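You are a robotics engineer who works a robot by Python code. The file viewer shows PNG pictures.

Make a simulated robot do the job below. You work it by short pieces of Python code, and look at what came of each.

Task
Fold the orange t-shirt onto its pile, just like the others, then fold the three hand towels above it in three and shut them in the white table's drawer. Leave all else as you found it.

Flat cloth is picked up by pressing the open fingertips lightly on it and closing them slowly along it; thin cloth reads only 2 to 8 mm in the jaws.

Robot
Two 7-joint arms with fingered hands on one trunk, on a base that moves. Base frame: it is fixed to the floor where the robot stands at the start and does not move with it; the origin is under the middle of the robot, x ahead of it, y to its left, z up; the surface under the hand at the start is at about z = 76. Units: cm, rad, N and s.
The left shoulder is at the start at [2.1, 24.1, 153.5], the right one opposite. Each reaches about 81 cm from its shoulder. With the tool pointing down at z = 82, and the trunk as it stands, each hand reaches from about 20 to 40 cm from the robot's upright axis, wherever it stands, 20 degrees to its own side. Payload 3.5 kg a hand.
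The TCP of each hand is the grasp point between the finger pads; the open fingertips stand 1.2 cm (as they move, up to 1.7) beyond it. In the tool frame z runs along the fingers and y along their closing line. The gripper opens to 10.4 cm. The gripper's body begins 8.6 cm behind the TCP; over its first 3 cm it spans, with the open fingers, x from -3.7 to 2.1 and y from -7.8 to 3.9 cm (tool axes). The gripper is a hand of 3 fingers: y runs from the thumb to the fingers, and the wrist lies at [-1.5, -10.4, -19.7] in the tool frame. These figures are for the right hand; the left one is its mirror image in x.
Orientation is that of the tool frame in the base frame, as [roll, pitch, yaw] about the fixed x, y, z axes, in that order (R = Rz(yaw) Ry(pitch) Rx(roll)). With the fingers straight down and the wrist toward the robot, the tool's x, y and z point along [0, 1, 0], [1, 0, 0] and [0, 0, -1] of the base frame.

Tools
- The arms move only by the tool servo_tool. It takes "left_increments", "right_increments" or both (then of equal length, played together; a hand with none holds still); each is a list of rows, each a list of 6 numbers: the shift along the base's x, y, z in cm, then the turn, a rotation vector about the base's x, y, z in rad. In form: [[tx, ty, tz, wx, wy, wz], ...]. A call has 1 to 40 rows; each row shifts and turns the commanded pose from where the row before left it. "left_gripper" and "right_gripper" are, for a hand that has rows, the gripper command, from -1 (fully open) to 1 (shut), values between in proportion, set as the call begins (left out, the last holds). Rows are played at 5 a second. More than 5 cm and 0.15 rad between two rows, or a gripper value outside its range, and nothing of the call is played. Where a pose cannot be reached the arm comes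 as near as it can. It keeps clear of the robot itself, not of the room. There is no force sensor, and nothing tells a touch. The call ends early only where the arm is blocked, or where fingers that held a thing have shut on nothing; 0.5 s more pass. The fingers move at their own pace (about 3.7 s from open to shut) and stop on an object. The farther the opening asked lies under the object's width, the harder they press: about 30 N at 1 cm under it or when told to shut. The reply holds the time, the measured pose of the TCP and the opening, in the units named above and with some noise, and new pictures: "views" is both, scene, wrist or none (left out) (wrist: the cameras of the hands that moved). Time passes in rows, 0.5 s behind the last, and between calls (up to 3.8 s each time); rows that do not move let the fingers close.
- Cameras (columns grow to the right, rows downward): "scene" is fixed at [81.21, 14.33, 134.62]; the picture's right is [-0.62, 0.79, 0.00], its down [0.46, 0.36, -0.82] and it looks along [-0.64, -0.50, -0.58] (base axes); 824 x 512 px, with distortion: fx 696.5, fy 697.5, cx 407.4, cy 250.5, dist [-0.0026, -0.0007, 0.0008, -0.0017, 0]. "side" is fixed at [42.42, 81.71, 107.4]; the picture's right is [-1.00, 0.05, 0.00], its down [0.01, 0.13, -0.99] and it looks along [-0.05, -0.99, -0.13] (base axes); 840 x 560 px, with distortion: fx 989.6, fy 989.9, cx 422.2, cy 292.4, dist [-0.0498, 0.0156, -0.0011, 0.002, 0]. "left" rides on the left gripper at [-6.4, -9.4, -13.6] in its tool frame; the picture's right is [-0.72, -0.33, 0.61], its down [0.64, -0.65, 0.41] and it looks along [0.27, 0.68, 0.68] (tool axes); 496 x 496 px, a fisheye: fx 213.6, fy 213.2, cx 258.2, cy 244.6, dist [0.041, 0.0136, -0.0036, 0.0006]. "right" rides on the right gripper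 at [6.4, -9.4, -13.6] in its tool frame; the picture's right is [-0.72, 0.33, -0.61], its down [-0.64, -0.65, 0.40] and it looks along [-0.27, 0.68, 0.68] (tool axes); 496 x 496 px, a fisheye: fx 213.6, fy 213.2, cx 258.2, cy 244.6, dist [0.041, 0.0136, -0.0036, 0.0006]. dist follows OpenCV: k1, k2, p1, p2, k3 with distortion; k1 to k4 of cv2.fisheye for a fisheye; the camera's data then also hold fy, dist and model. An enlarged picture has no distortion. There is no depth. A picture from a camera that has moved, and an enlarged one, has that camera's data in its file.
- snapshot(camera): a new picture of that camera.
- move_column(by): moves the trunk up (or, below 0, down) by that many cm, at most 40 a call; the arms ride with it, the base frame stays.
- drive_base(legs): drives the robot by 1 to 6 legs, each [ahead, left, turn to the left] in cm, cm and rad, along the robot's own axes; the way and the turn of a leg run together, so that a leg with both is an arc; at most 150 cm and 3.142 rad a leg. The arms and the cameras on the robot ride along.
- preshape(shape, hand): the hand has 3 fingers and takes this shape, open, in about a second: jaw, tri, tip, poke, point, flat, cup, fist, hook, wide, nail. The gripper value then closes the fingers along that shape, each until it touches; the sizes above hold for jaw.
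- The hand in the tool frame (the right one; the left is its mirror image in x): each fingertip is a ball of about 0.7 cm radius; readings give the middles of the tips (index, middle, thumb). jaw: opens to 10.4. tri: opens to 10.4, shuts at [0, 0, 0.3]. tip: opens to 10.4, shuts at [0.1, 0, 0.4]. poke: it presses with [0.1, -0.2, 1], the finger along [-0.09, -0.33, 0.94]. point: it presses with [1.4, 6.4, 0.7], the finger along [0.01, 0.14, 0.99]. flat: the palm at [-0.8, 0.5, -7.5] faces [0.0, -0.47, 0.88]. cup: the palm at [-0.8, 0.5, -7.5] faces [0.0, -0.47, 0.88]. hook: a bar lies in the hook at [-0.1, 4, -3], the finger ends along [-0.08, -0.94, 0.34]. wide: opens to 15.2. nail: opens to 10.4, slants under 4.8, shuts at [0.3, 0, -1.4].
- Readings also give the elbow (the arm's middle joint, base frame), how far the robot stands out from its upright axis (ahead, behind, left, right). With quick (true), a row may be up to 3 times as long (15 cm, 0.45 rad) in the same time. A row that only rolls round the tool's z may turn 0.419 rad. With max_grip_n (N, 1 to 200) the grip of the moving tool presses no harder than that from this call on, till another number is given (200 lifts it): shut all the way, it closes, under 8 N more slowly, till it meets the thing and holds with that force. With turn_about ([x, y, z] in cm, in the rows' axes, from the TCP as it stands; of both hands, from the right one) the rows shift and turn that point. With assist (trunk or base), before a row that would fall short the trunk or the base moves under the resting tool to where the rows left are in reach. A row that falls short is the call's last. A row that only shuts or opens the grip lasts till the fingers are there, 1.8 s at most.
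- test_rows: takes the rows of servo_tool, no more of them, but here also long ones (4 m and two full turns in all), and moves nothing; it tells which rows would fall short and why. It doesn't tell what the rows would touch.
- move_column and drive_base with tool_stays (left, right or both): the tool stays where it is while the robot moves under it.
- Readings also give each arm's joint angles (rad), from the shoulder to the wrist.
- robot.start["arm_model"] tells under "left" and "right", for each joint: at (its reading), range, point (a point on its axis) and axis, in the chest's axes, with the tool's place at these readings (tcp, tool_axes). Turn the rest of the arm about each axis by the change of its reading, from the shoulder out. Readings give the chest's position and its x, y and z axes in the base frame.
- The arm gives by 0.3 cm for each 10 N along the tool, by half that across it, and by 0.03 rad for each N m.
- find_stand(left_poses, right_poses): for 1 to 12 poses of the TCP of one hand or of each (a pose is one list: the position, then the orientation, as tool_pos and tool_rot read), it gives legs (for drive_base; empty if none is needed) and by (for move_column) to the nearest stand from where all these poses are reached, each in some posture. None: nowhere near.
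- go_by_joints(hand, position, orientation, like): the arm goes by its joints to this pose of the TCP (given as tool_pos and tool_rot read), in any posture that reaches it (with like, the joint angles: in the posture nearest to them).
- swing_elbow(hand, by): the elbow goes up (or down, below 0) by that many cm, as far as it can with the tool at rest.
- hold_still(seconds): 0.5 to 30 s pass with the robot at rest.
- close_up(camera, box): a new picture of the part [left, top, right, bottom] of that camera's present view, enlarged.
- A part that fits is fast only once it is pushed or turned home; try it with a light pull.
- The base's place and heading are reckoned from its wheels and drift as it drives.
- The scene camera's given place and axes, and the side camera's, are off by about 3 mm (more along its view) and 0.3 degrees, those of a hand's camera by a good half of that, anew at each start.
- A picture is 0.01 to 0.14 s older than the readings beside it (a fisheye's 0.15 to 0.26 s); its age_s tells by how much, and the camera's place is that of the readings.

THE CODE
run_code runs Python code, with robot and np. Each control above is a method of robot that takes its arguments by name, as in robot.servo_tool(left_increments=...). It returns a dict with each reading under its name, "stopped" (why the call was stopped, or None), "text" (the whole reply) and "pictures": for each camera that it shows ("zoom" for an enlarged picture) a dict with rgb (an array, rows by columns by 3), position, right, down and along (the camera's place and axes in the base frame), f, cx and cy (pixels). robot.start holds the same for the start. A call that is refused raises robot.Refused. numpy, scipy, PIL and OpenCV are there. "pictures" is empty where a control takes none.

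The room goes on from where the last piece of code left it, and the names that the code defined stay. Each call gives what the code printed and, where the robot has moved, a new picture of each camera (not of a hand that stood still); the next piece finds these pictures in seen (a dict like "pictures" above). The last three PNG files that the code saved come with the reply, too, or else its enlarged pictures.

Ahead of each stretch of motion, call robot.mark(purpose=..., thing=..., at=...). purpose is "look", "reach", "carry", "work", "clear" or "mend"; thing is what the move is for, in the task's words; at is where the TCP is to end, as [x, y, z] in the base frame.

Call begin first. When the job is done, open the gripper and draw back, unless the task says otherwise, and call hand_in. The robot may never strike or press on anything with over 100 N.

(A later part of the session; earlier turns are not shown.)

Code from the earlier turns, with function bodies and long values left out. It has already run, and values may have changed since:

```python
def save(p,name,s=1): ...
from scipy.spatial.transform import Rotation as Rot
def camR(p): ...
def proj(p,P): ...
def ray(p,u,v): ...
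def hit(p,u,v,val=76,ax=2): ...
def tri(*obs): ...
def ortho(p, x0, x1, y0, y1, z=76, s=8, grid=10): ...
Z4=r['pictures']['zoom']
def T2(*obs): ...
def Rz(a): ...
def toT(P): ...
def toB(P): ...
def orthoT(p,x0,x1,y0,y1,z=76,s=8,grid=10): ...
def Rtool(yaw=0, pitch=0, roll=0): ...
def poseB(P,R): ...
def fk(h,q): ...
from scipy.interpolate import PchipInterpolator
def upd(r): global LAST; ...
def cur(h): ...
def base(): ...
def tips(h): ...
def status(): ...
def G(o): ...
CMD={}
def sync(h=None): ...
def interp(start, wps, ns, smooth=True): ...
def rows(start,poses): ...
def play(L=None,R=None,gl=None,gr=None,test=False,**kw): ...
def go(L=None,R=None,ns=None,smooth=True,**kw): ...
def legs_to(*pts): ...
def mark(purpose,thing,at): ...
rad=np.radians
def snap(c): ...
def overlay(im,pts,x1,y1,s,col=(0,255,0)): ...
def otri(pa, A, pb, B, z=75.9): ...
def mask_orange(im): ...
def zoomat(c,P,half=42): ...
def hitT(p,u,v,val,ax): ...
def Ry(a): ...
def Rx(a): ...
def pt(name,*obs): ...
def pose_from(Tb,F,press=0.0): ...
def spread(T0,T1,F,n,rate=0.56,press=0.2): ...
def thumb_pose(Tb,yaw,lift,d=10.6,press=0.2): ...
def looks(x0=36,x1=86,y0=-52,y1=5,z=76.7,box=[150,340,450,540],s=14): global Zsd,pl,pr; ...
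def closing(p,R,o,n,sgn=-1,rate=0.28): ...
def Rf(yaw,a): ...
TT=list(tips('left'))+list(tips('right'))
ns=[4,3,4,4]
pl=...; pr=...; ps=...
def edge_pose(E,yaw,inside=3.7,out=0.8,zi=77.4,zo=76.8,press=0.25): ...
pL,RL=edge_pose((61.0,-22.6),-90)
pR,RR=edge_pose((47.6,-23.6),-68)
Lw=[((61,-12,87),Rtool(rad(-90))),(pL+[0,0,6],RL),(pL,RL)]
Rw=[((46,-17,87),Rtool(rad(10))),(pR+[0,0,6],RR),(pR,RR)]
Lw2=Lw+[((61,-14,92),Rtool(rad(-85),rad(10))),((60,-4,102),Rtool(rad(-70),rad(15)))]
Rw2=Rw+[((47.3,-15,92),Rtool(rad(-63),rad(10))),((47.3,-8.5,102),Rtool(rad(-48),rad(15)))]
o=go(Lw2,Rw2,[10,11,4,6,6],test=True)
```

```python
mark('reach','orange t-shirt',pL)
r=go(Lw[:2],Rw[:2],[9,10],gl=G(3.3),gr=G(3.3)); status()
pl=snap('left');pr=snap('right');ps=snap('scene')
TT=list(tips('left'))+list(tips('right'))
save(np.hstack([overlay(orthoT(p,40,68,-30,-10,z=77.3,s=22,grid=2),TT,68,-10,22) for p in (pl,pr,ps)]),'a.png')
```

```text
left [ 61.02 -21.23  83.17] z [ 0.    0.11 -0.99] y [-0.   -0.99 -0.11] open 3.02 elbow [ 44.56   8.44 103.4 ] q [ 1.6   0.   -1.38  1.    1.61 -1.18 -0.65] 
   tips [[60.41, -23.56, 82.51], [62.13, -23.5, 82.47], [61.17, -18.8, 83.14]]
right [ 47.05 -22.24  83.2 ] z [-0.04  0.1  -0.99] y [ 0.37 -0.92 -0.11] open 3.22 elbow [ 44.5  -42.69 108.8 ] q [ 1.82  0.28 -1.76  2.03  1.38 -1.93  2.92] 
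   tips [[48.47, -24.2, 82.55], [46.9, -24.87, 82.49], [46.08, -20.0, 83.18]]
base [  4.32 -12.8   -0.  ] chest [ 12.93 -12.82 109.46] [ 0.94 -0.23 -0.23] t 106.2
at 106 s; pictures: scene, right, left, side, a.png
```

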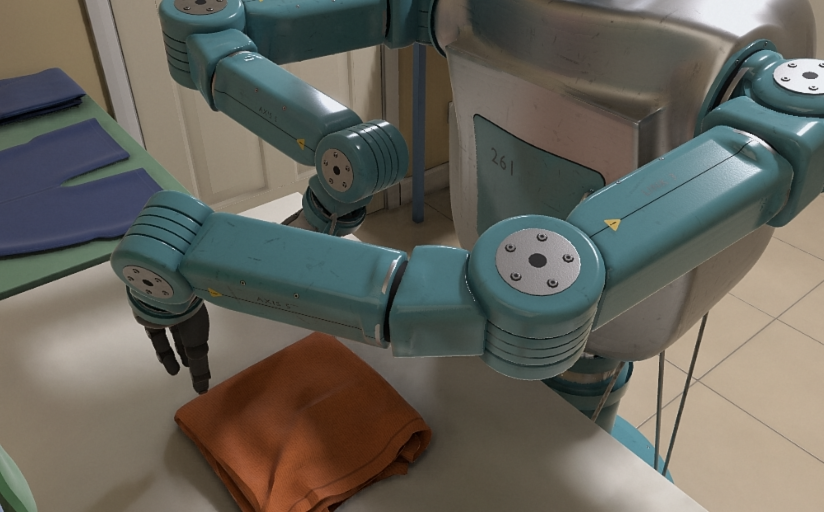

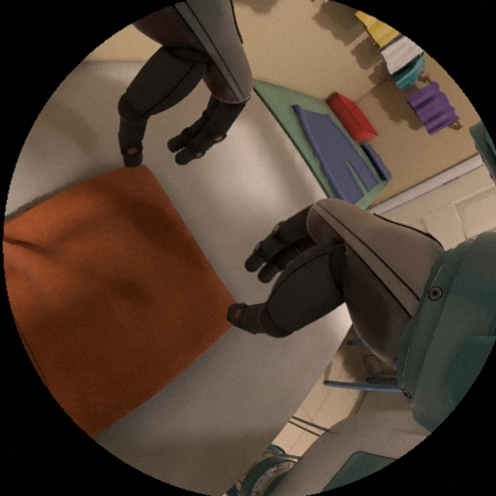

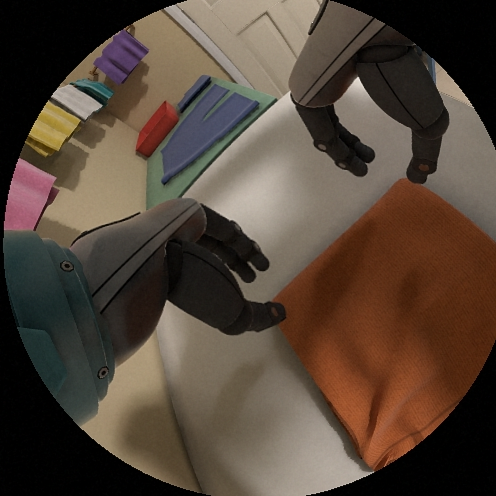

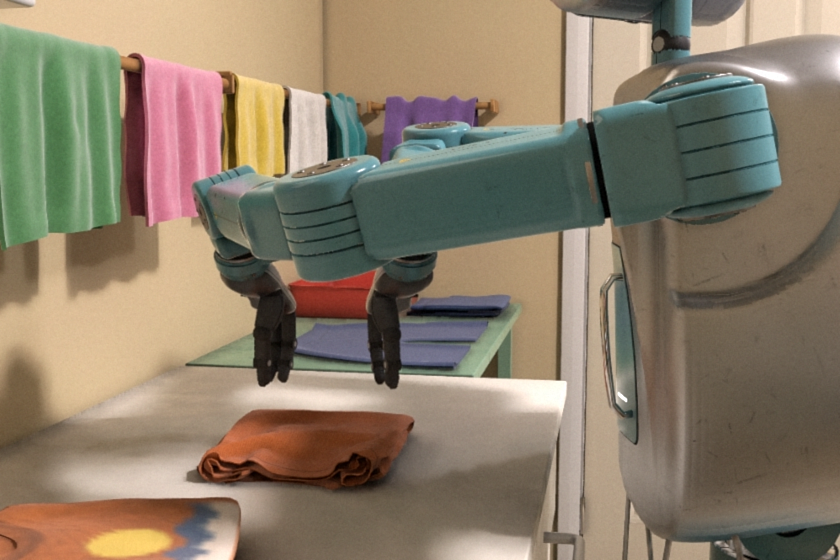

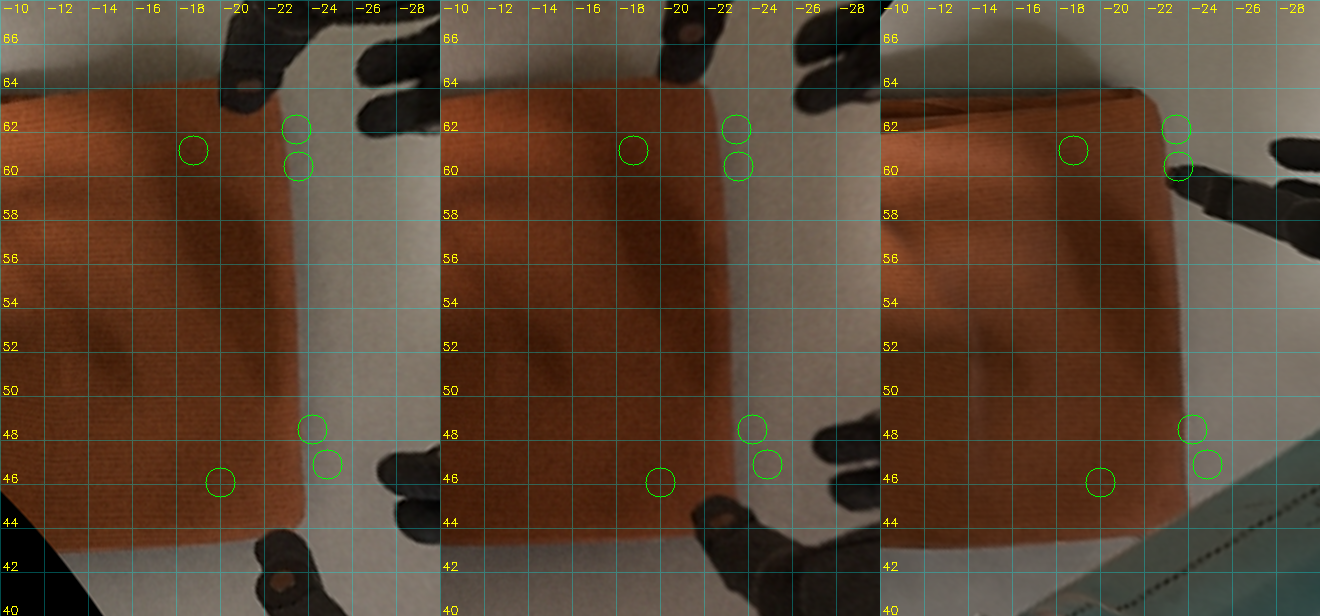

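```python
pL,RL=edge_pose((61.0,-22.6),-90,inside=3.9,out=0.85); pR,RR=edge_pose((48.1,-23.65),-68,inside=3.9,out=0.85)
r=go([(pL+[0,0,1.5],RL),(pL,RL)],[(pR+[0,0,1.5],RR),(pR,RR)],[3,3]); status(); print(pL,pR)
r=play(closing(pL,RL,3.2,9,-1),closing(pR,RR,3.2,9,-1),gl=1,gr=1); status()
save(zoomat('left',cur('left')[0],55),'a.png',1.5); save(zoomat('right',cur('right')[0],55),'b.png',1.5)
save(robot.close_up(camera='side',box=[190,360,430,520])['pictures']['zoom'],'c.png')
```

```text
left [ 61.05 -21.2   77.56] z [-0.    0.11 -0.99] y [ 0.   -0.99 -0.11] open 3.28 elbow [ 43.75   7.52 100.5 ] q [ 1.5  -0.02 -1.4   0.91  1.58 -1.11 -0.74] 
   tips [[60.44, -23.54, 76.91], [62.16, -23.47, 76.86], [61.17, -18.6, 77.58]]
right [ 47.51 -22.18  77.51] z [-0.04  0.1  -0.99] y [ 0.38 -0.92 -0.11] open 3.29 elbow [ 44.68 -41.31 108.2 ] q [ 1.81  0.23 -1.95  1.96  1.32 -1.74  2.94] 
   tips [[48.94, -24.14, 76.86], [47.37, -24.82, 76.8], [46.54, -19.95, 77.49]]
base [  4.32 -12.8   -0.  ] chest [ 12.77 -12.8  109.56] [ 0.95 -0.23 -0.23] t 107.7
[ 61.   -21.11  77.21] [ 47.54 -22.27  77.21]
left [ 60.94 -19.84  77.71] z [ 0.    0.1  -0.99] y [-0.   -0.99 -0.1 ] open 0.0 elbow [ 43.87   9.19 100.3 ] q [ 1.5   0.03 -1.4   0.98  1.57 -1.11 -0.73] 
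   tips [[60.38, -20.3, 77.14], [62.35, -20.39, 77.23], [61.02, -18.43, 77.52]]
right [ 47.03 -20.93  77.63] z [-0.04  0.1  -0.99] y [ 0.37 -0.92 -0.11] open 0.0 elbow [ 44.88 -40.03 108.  ] q [ 1.8   0.19 -1.94  1.94  1.33 -1.76  2.96] 
   tips [[47.76, -21.1, 77.16], [46.33, -21.56, 77.09], [46.69, -19.74, 77.43]]
base [  4.32 -12.8   -0.  ] chest [ 12.77 -12.82 109.53] [ 0.95 -0.23 -0.23] t 110.3
at 110 s; pictures: scene, right, left, side, a.png, b.png, c.png
```

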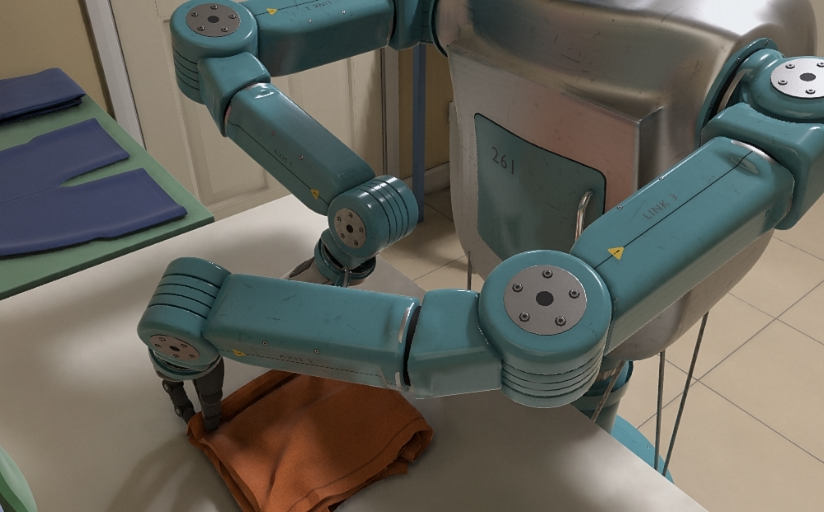

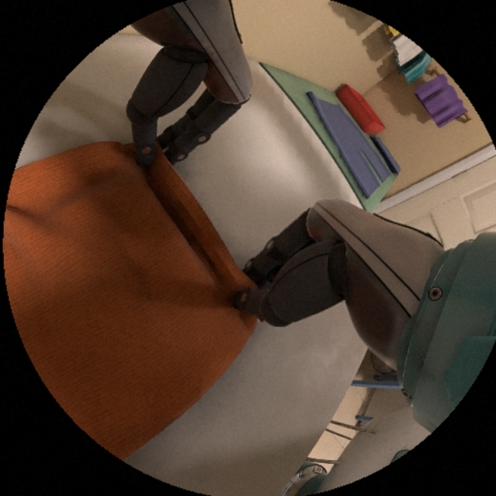

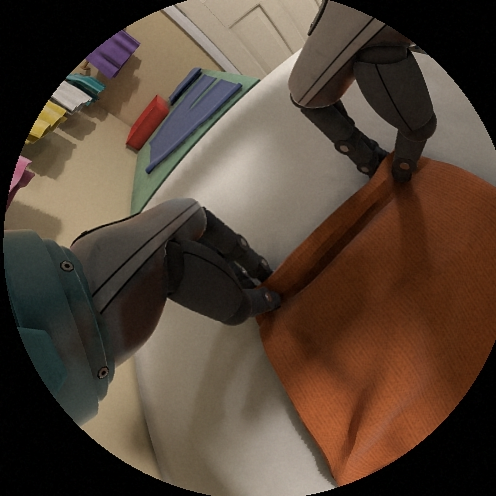

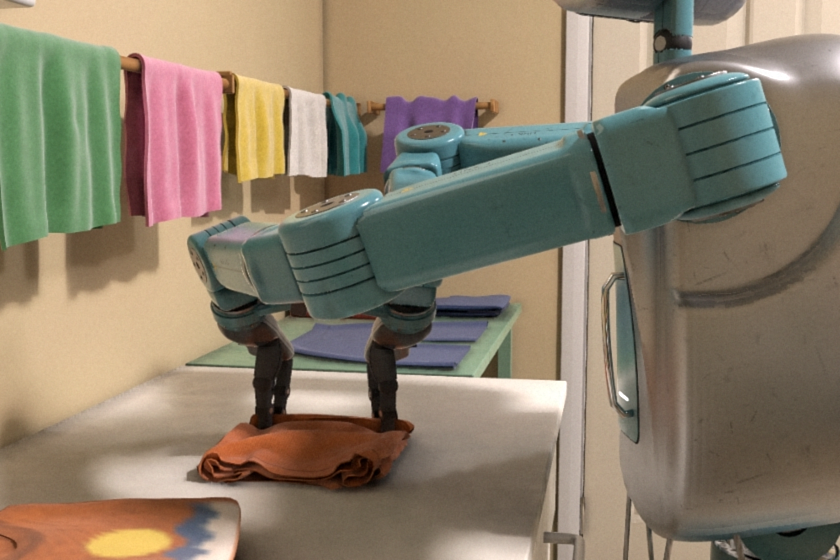

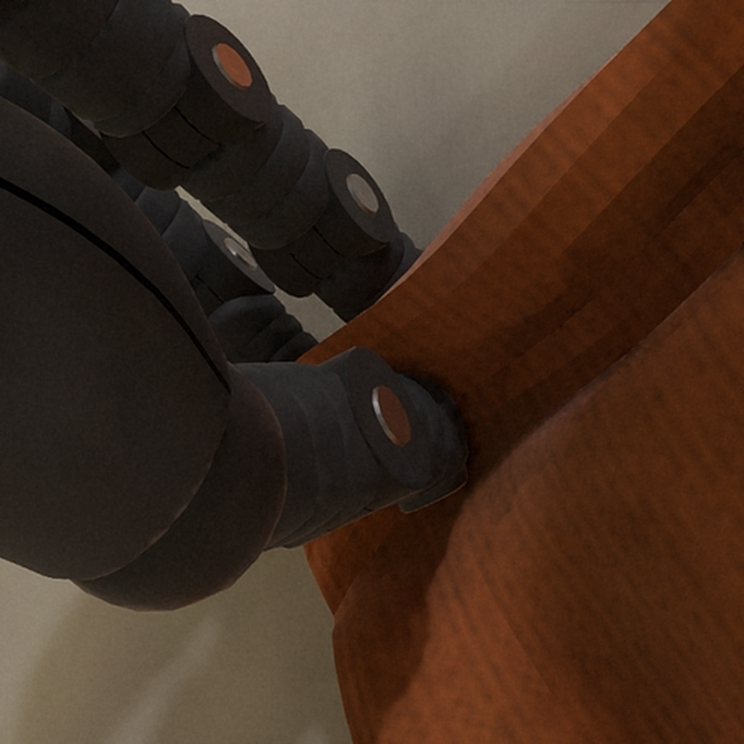

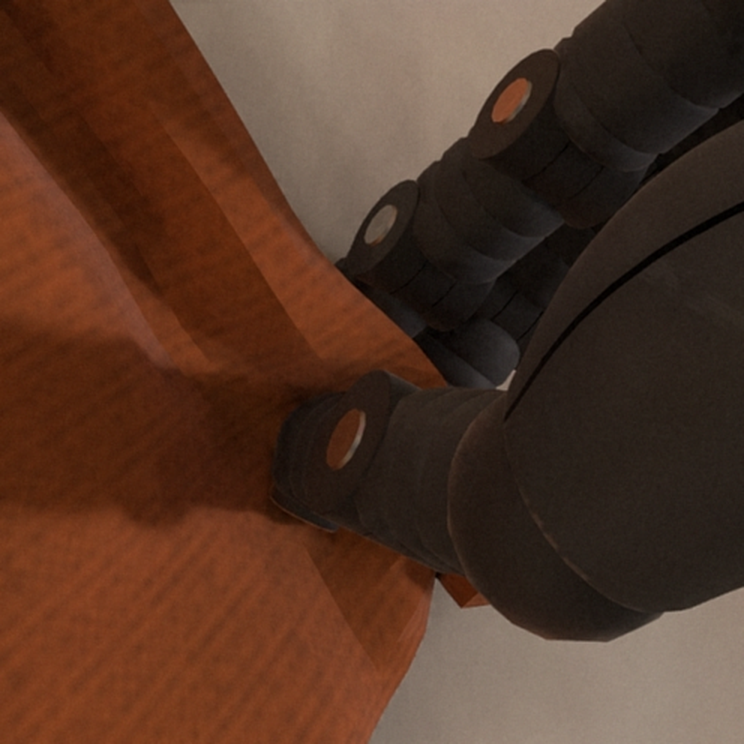

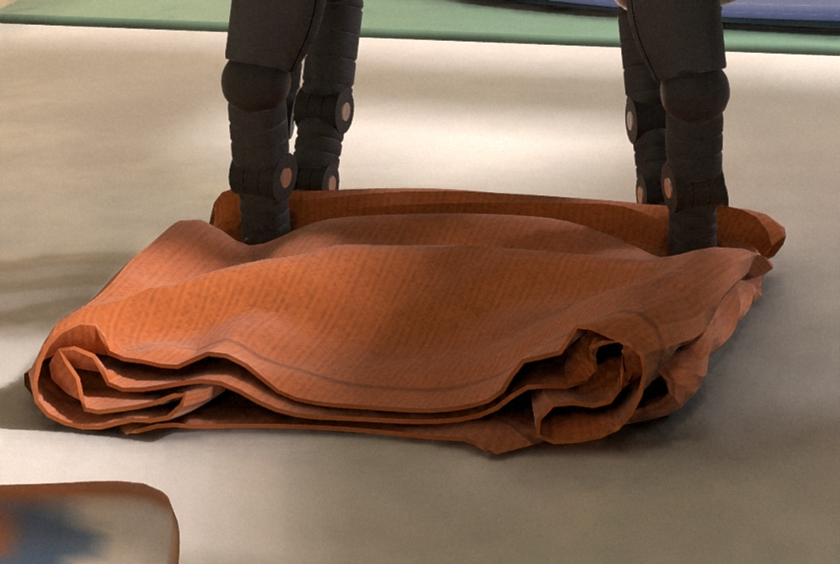

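```python
PAIR={}
def set_pair():
    C=(CMD['left'][0]+CMD['right'][0])/2; a=CMD['left'][0]-CMD['right'][0]; a[2]=0; a/=np.linalg.norm(a)
    PAIR.update(C=C,a=a,L=(CMD['left'][0]-C,CMD['left'][1]),R=(CMD['right'][0]-C,CMD['right'][1]))
def pair(C,psi=0,phi=0,spread=0):
    M=Rz(rad(psi))@Rot.from_rotvec(-PAIR['a']*rad(phi)).as_matrix()
    return [(np.array(C,float)+M@(PAIR[k][0]+sg*spread/2*PAIR['a']),M@PAIR[k][1]) for k,sg in (('L',1),('R',-1))]
def pair_rows(keys,ns):
    K=np.array(keys,float); t=np.concatenate([[0],np.cumsum(ns)]); tt=np.arange(1,t[-1]+1)
    V=PchipInterpolator(t,K)(tt) if len(t)>2 else np.stack([np.interp(tt,t,K[:,i]) for i in range(K.shape[1])],1)
    P=[pair(v[:3],*v[3:]) for v in V]
    return [p[0] for p in P],[p[1] for p in P]
set_pair(); print(PAIR['C'],PAIR['a'],pair(PAIR['C'],0,30)[0][1][:,2])
mark('carry','orange t-shirt',(52,29.5,82))
keys=[[*PAIR['C'],0,0],[54,-18.5,84,0,4],[53.7,-13,93,0,8],[53.5,-5,100,3,8],[54,0,103.5,45,8],[55,2,104,82,8]]
L,Rr=pair_rows(keys,[4,4,4,7,6])
o=play(L,Rr,test=True)
if 'every row' in o['text']:
    r=play(L,Rr); status()
    save(zoomat('right',(55,2,92),130),'a.png',1.5)
    save(robot.close_up(camera='side',box=[60,180,540,500])['pictures']['zoom'],'c.png')
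```

```text
[ 53.99 -20.25  77.21] [1.   0.09 0.  ] [ 0.05 -0.4  -0.91]
every row is in reach
left fingertips at the last pose, as now bent (base frame): [[56.2, -4.9, 103.5], [57.1, -3.1, 103.6], [54.8, -3.6, 103.6]]
right fingertips at the last pose, as now bent (base frame): [[52.5, -17.0, 103.5], [52.4, -18.5, 103.5], [50.8, -17.5, 103.7]]
left [ 55.4    9.06 104.01] z [ 0.04  0.01 -1.  ] y [ 0.99 -0.13  0.04] open 0.0 elbow [ 33.1  35.2 112.9] q [ 1.97  1.   -1.22  2.14  1.32 -1.57  0.98] 
   tips [[55.59, 8.32, 103.59], [56.17, 9.94, 103.47], [54.14, 9.69, 103.63]]
right [ 54.61  -4.91 103.99] z [ 0.04 -0.03 -1.  ] y [0.97 0.24 0.03] open 0.0 elbow [ 41.38 -36.14 123.5 ] q [ 2.31  0.07 -1.62  1.66  1.4  -1.41  1.38] 
   tips [[54.95, -4.2, 103.56], [54.99, -5.92, 103.6], [53.31, -4.81, 103.61]]
base [  4.32 -12.8   -0.  ] chest [ 12.91 -12.79 109.47] [ 0.94 -0.23 -0.23] t 115.8
at 117 s; pictures: scene, right, left, side, a.png, c.png
```

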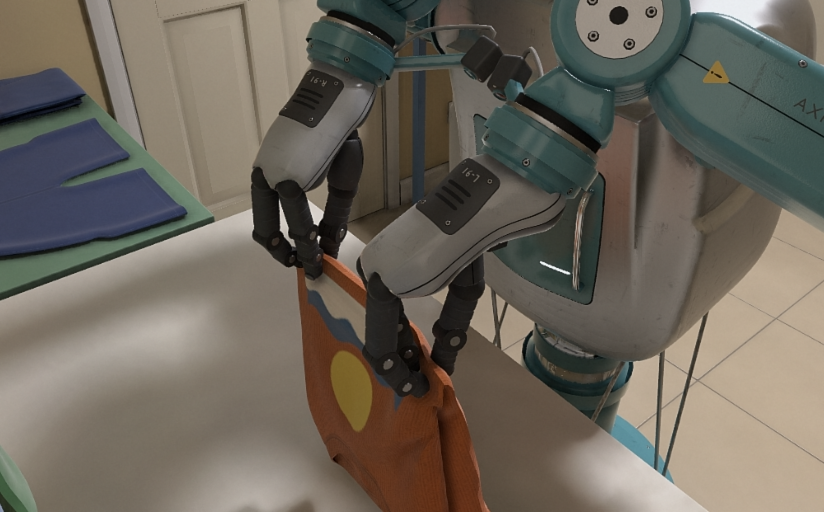

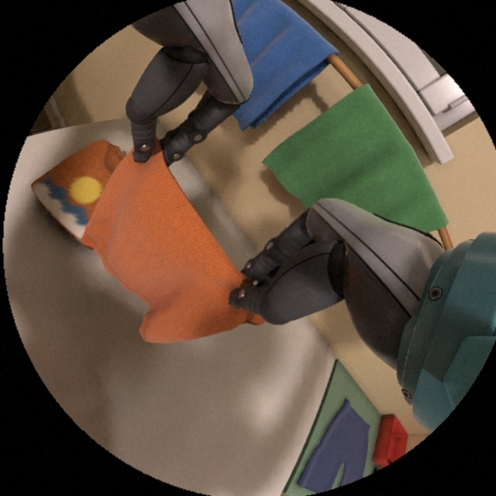

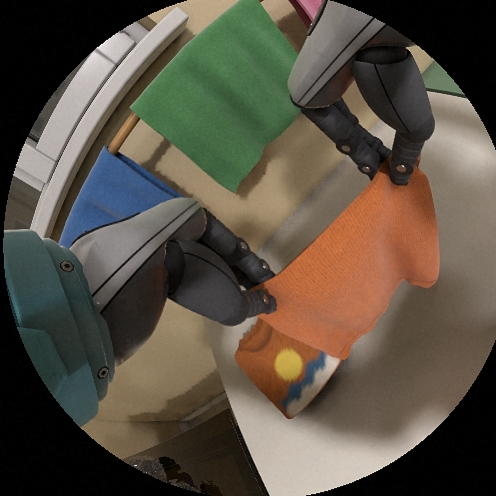

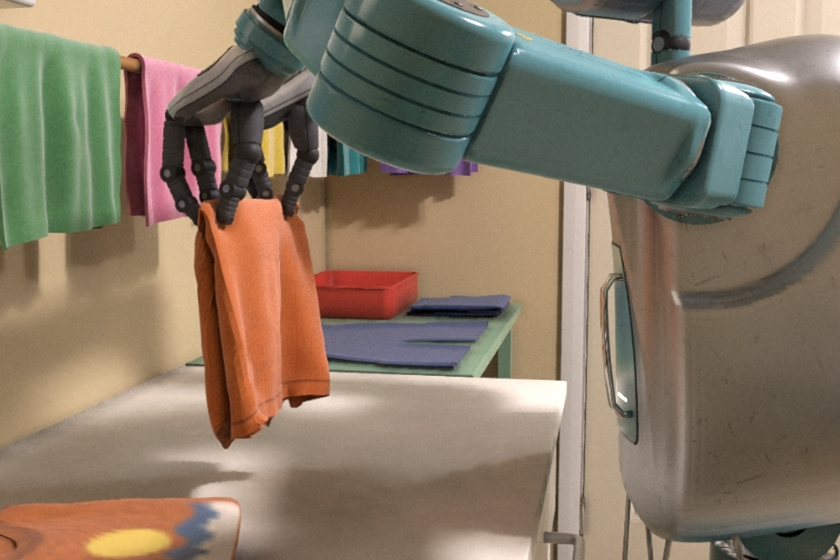

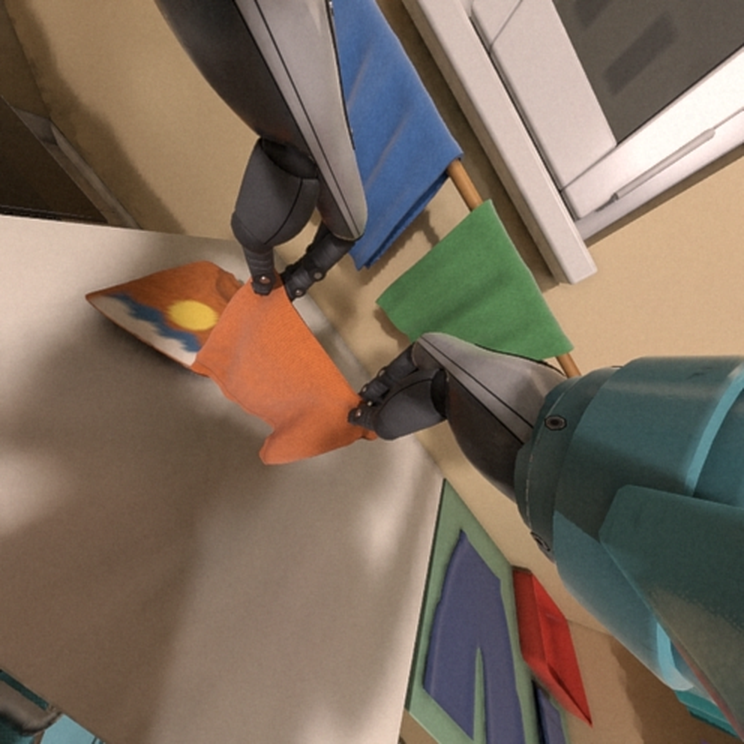

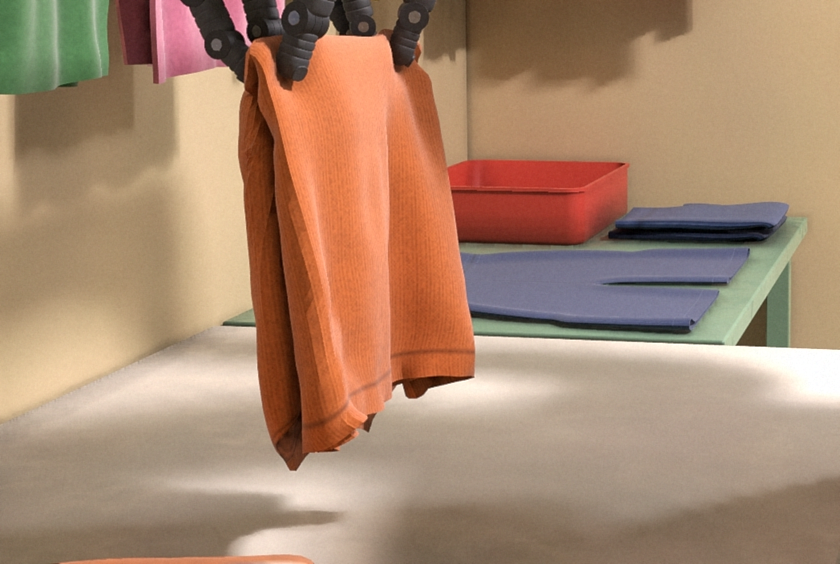

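```python
r=upd(robot.drive_base(legs=legs_to((3.8,6,rad(12))))); sync(); status()
pl=snap('left');pr=snap('right')
save(np.hstack([orthoT(p,44,80,6,42,z=79,s=18,grid=2) for p in (pl,pr)]),'a.png')
save(robot.close_up(camera='side',box=[0,200,540,560])['pictures']['zoom'],'c.png')
```

```text
left [ 49.08  37.62 103.97] z [ 0.04  0.01 -1.  ] y [1.   0.07 0.04] open 0.0 elbow [ 21.84  58.52 112.9 ] q [ 1.97  1.   -1.22  2.14  1.32 -1.57  0.97] 
   tips [[49.42, 36.93, 103.55], [49.65, 38.63, 103.43], [47.72, 38.03, 103.64]]
right [ 51.24  23.79 103.97] z [ 0.05 -0.03 -1.  ] y [0.9  0.44 0.03] open 0.0 elbow [ 44.76  -9.51 123.49] q [ 2.31  0.07 -1.62  1.66  1.4  -1.41  1.38] 
   tips [[51.37, 24.63, 103.48], [51.82, 22.87, 103.58], [49.96, 23.69, 103.57]]
base [3.84 5.67 0.21] chest [ 12.09   7.41 109.46] [ 0.97 -0.03 -0.23] t 118.9
at 121 s; pictures: scene, right, left, side, a.png, c.png
```

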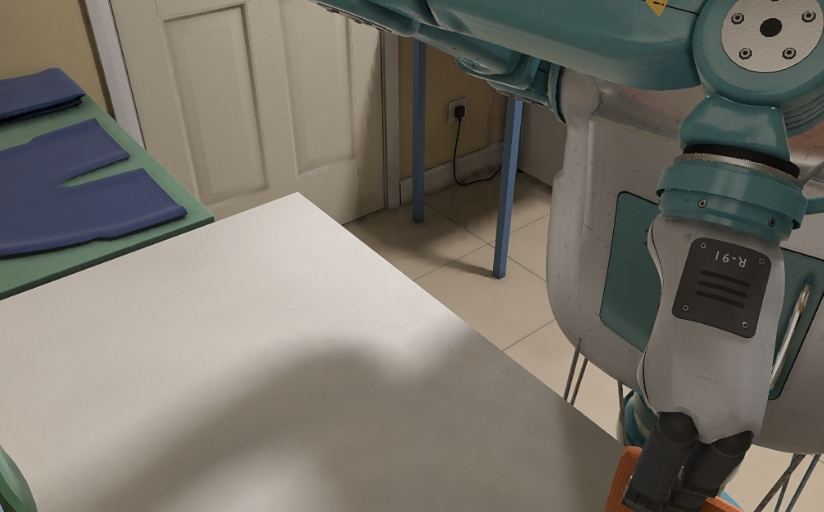

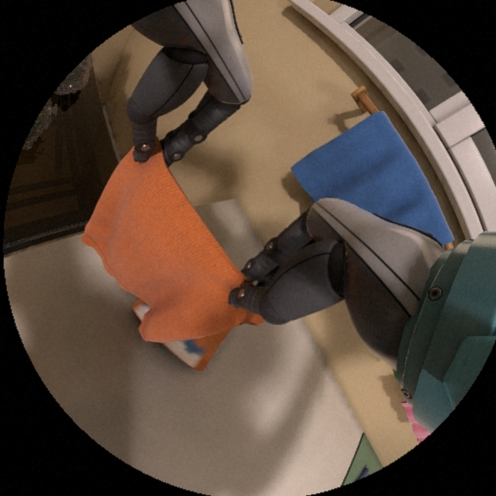

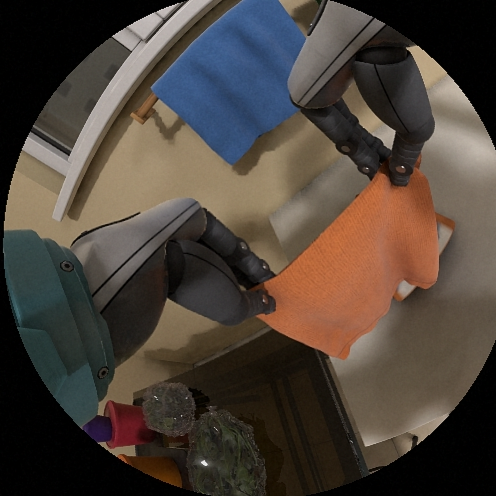

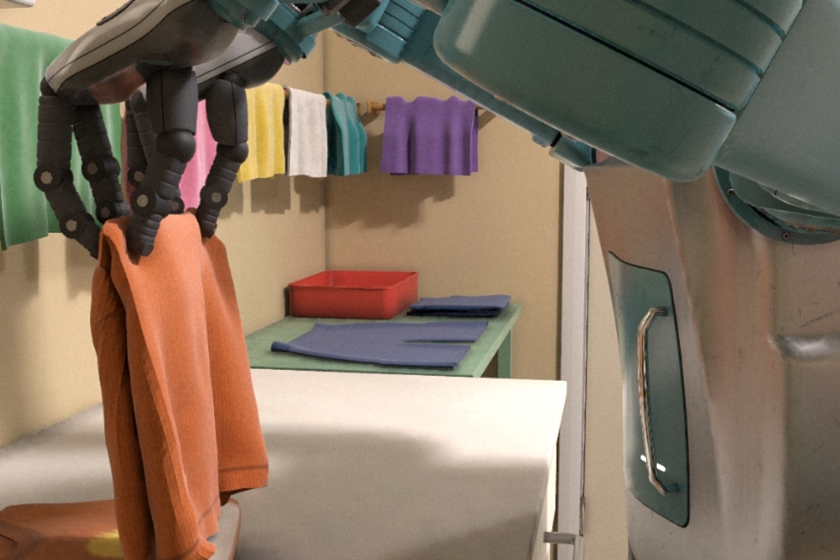

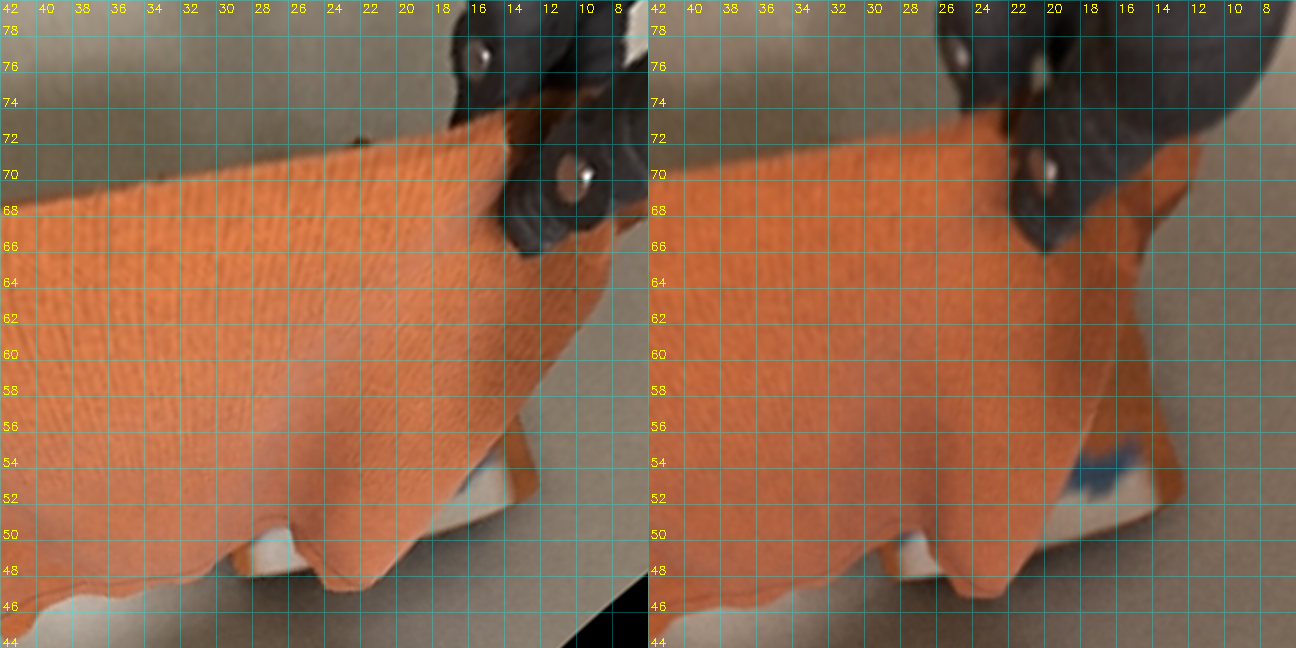

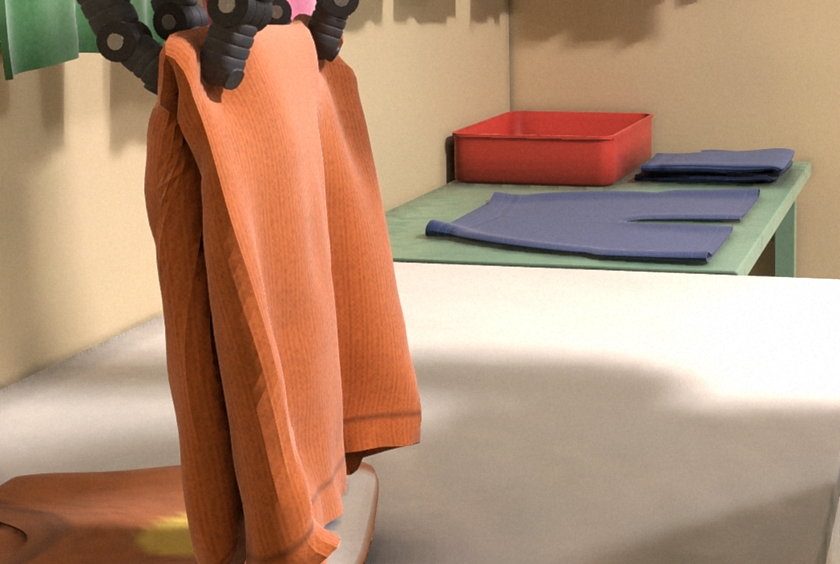

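```python
pt('broccoli',(Z4,345,690,2),(pl,225,455,1))
pt('orange cup',(Z4,285,700,2),(pl,150,478,1))
pt('table corner',(Z4,437,645,2),(pl,366,446,1))
save(robot.close_up(camera='left',box=[60,330,400,496])['pictures']['zoom'],'a.png',1.6)
set_pair(); print(PAIR['a'],np.degrees(np.arctan2(PAIR['a'][1],PAIR['a'][0])))
e=np.array([np.cos(rad(14.8)),np.sin(rad(14.8)),0]); N0=np.array([49.7,21.1,0])
def SP(s,z): return list(N0+e*s+[0,0,z])
psi=1.0
keys=[[*PAIR['C'],0,0],[*SP(16,104),psi,18],[*SP(21.5,102),psi,26],[*SP(20.5,99.5),psi,27],[*SP(16.5,97),psi,28],[*SP(12.5,94),psi,28],[*SP(8,89.5),psi,29],[*SP(4.5,85.5),psi,30],[*SP(2.7,83),psi,30]]
ns=[6,4,3,3,3,3,3,3]
L,Rr=pair_rows(keys,ns)
o=play(L,Rr,test=True)
```

```text
broccoli [27.2  85.01 74.63] [4.37, 4.37]
orange cup [ 24.16 111.03  83.39] [0.23, 0.23]
table corner [28.17 45.15 75.97] [0.05, 0.05]
[-0.15  0.99  0.  ] 98.86894784302075
every row is in reach
left fingertips at the last pose, as now bent (base frame): [[56.7, 15.2, 82.7], [57.3, 16.8, 82.8], [55.5, 16.6, 82.1]]
right fingertips at the last pose, as now bent (base frame): [[56.1, 2.8, 82.7], [56.0, 0.9, 82.9], [54.6, 2.2, 82.0]]
at 121 s; pictures: scene, side, a.png
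```

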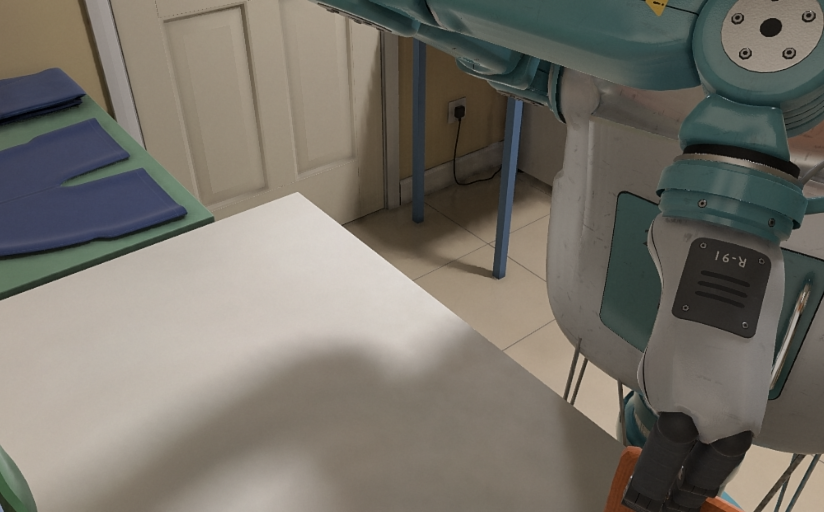

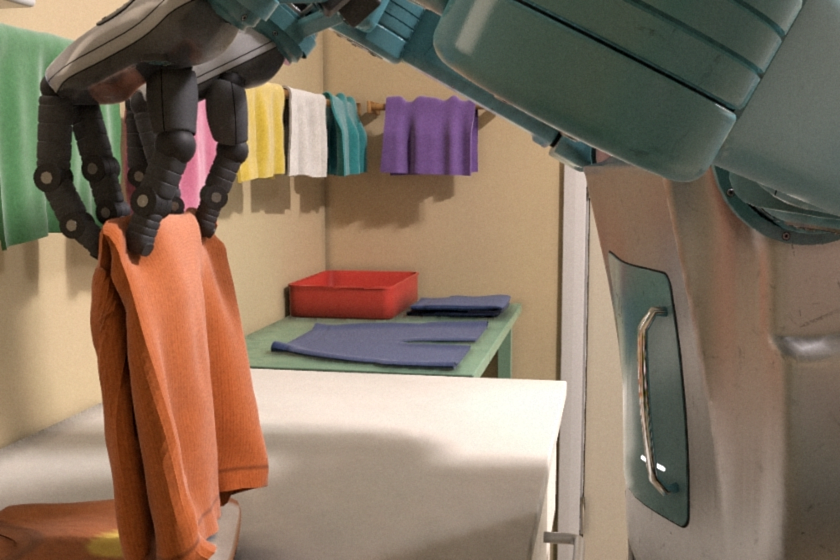

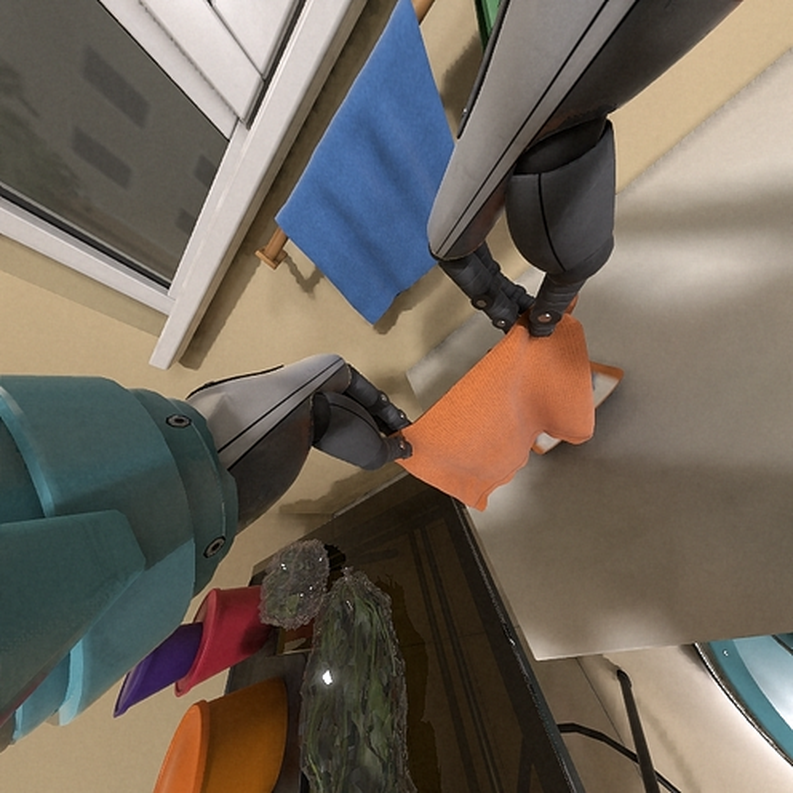

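```python
r=play(L[:13],Rr[:13]); status()
save(zoomat('right',(68,26,82),95),'a.png',1.6); save(zoomat('left',(68,26,82),95),'b.png',1.6)
```

```text
left [68.24 33.25 99.52] z [ 0.48  0.09 -0.87] y [0.87 0.07 0.48] open 0.0 elbow [ 30.69  52.52 108.1 ] q [ 1.76  0.66 -1.41  1.8   0.52 -1.17  1.16] 
   tips [[68.76, 32.59, 99.25], [69.15, 34.3, 99.34], [67.34, 33.72, 98.66]]
right [70.71 19.54 99.51] z [ 0.49  0.05 -0.87] y [0.77 0.43 0.47] open 0.0 elbow [ 48.2  -14.45 117.  ] q [ 2.11  0.25 -1.86  1.59  0.67 -1.09  1.4 ] 
   tips [[71.13, 20.4, 99.25], [71.43, 18.65, 99.35], [69.79, 19.56, 98.64]]
base [3.83 5.72 0.21] chest [ 12.15   7.44 109.35] [ 0.97 -0.03 -0.23] t 123.6
at 124 s; pictures: scene, right, left, side, a.png, b.png
```

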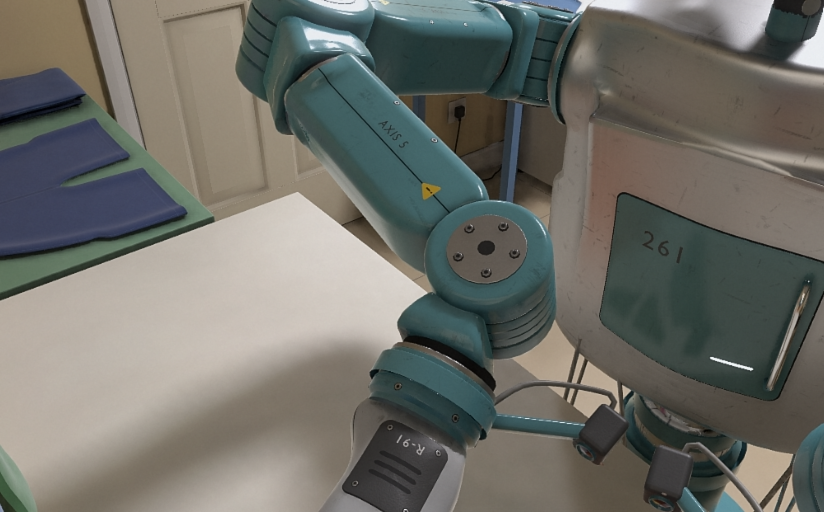

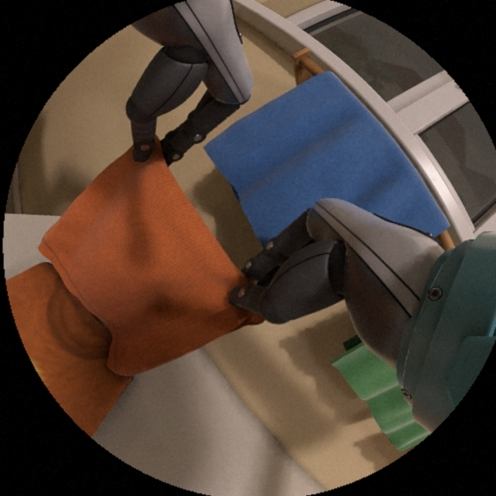

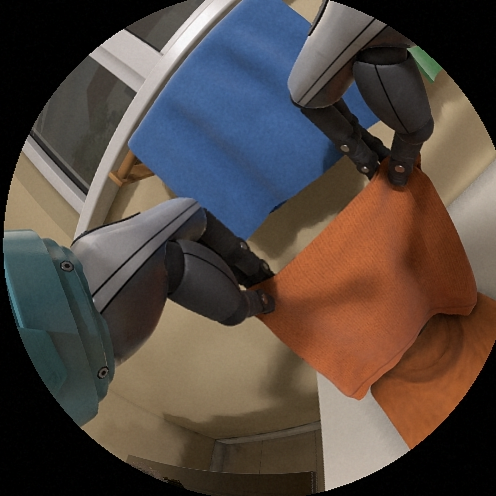

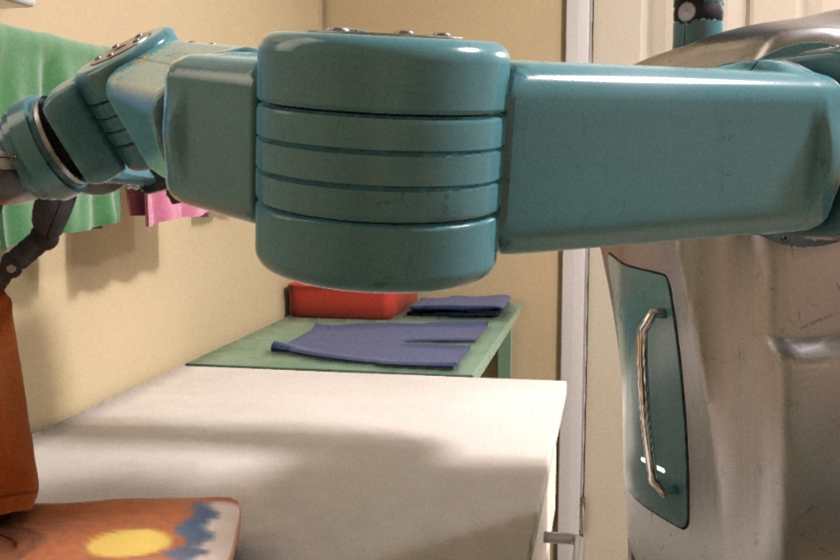

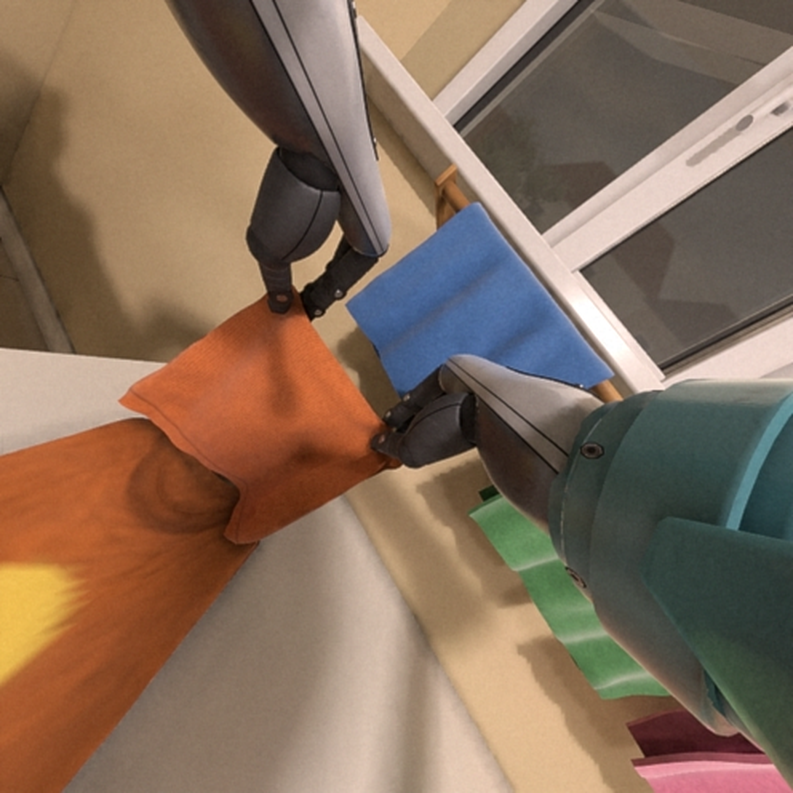

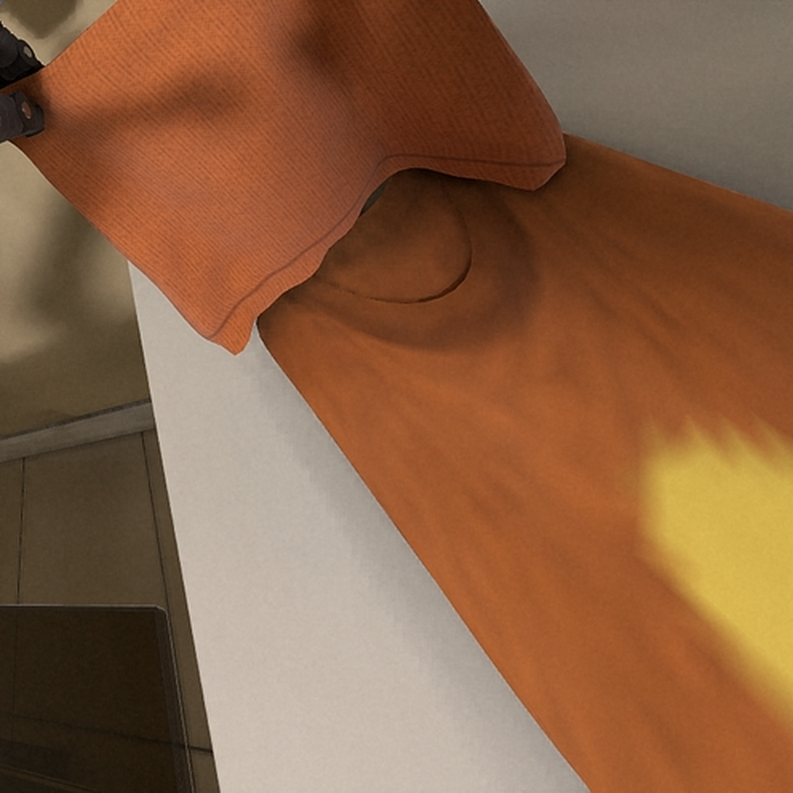

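```python
Za=zoomat('right',(68,26,82),95); Zb=zoomat('left',(68,26,82),95)
pt('hem L',(Za,120,401,1.6),(Zb,236,354,1.6))
pt('hem R',(Za,235,542,1.6),(Zb,540,190,1.6))
pt('hem mid',(Za,238,487,1.6),(Zb,388,170,1.6))
pt('sun',(Za,82,590,1.6),(Zb,648,480,1.6))
save(np.hstack([orthoT(p,44,80,6,42,z=79,s=18,grid=2) for p in (Za,Zb)]),'a.png')
```

```text
hem L [65.16 36.43 79.53] [0.01, 0.01]
hem R [71.65 18.23 71.89] [0.37, 0.37]
hem mid [70.97 23.77 79.04] [0.16, 0.16]
sun [65.75 24.26 52.46] [0.99, 0.99]
at 124 s; pictures: a.png
```

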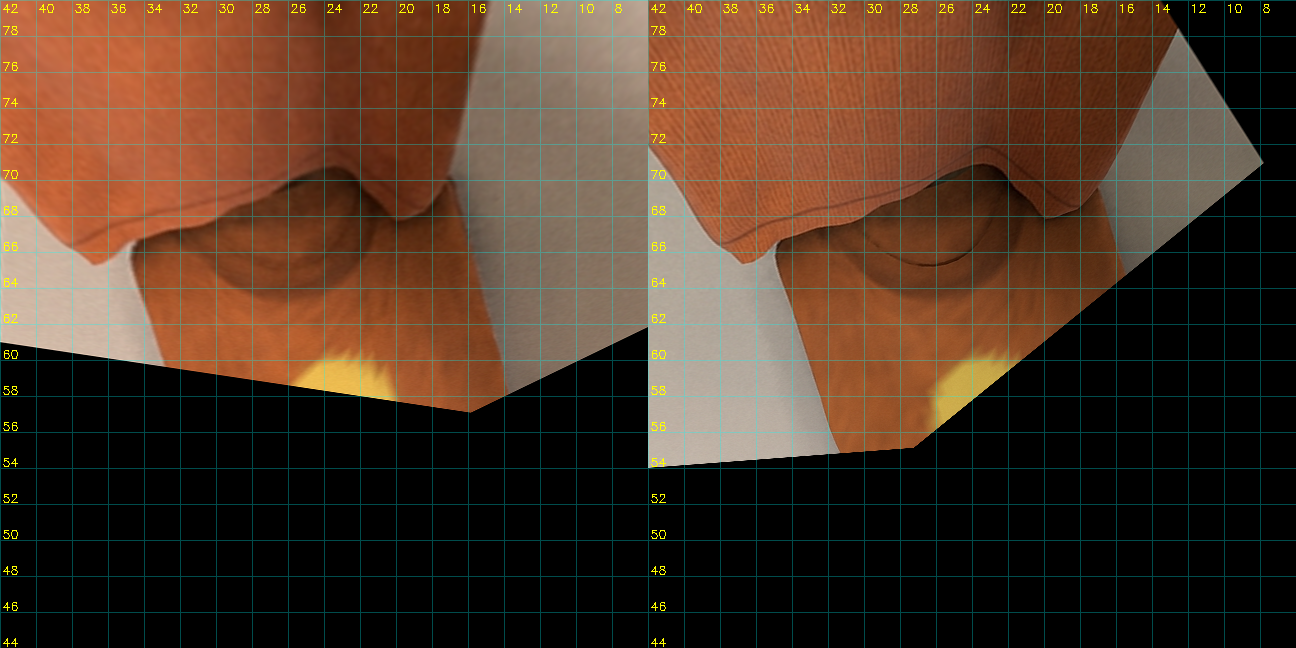

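```python
f_=np.array([-e[1],e[0],0])
def SP(s,z,l=0): return list(N0+e*s+f_*l+[0,0,z])
C0=(CMD['left'][0]+CMD['right'][0])/2
keys=[[*C0,psi,27],[*SP(21.8,100.6,-1.8),psi,27],[*SP(21.2,99.0,-1.9),psi,27],[*SP(17.0,97,-1.6),psi,28],[*SP(12.5,94,-1.1),psi,28],[*SP(8,89.5,-.6),psi,29],[*SP(4.6,85.5,-.2),psi,30],[*SP(2.9,83.2),psi,30]]
L,Rr=pair_rows(keys,[3,3,3,3,3,3,3])
o=play(L,Rr,test=True)
if 'every row' in o['text']:
    r=play(L,Rr); status()
    pl=snap('left');pr=snap('right')
    save(np.hstack([orthoT(p,44,80,6,42,z=80,s=18,grid=2) for p in (pl,pr)]),'a.png')
```

```text
every row is in reach
left fingertips at the last pose, as now bent (base frame): [[56.9, 15.2, 82.9], [57.6, 16.9, 83.0], [55.8, 16.6, 82.3]]
right fingertips at the last pose, as now bent (base frame): [[56.3, 2.8, 83.0], [56.2, 0.9, 83.1], [54.9, 2.2, 82.3]]
left [51.34 28.77 83.22] z [ 0.52  0.1  -0.85] y [0.84 0.07 0.53] open 0.0 elbow [25.18 54.48 98.  ] q [ 1.33  0.79 -1.7   2.36 -0.2  -1.52  1.58] 
   tips [[51.87, 28.12, 82.97], [52.25, 29.82, 83.11], [50.49, 29.24, 82.31]]
right [53.66 15.02 83.23] z [ 0.53  0.06 -0.84] y [0.75 0.43 0.5 ] open 0.0 elbow [ 49.11 -13.51 107.1 ] q [ 1.79  0.21 -2.09  2.16  0.15 -1.69  1.88] 
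   tips [[54.08, 15.89, 82.99], [54.38, 14.14, 83.11], [52.77, 15.05, 82.32]]
base [3.84 5.72 0.21] chest [ 12.11   7.41 109.45] [ 0.97 -0.03 -0.23] t 128.7
at 129 s; pictures: scene, right, left, side, a.png
```

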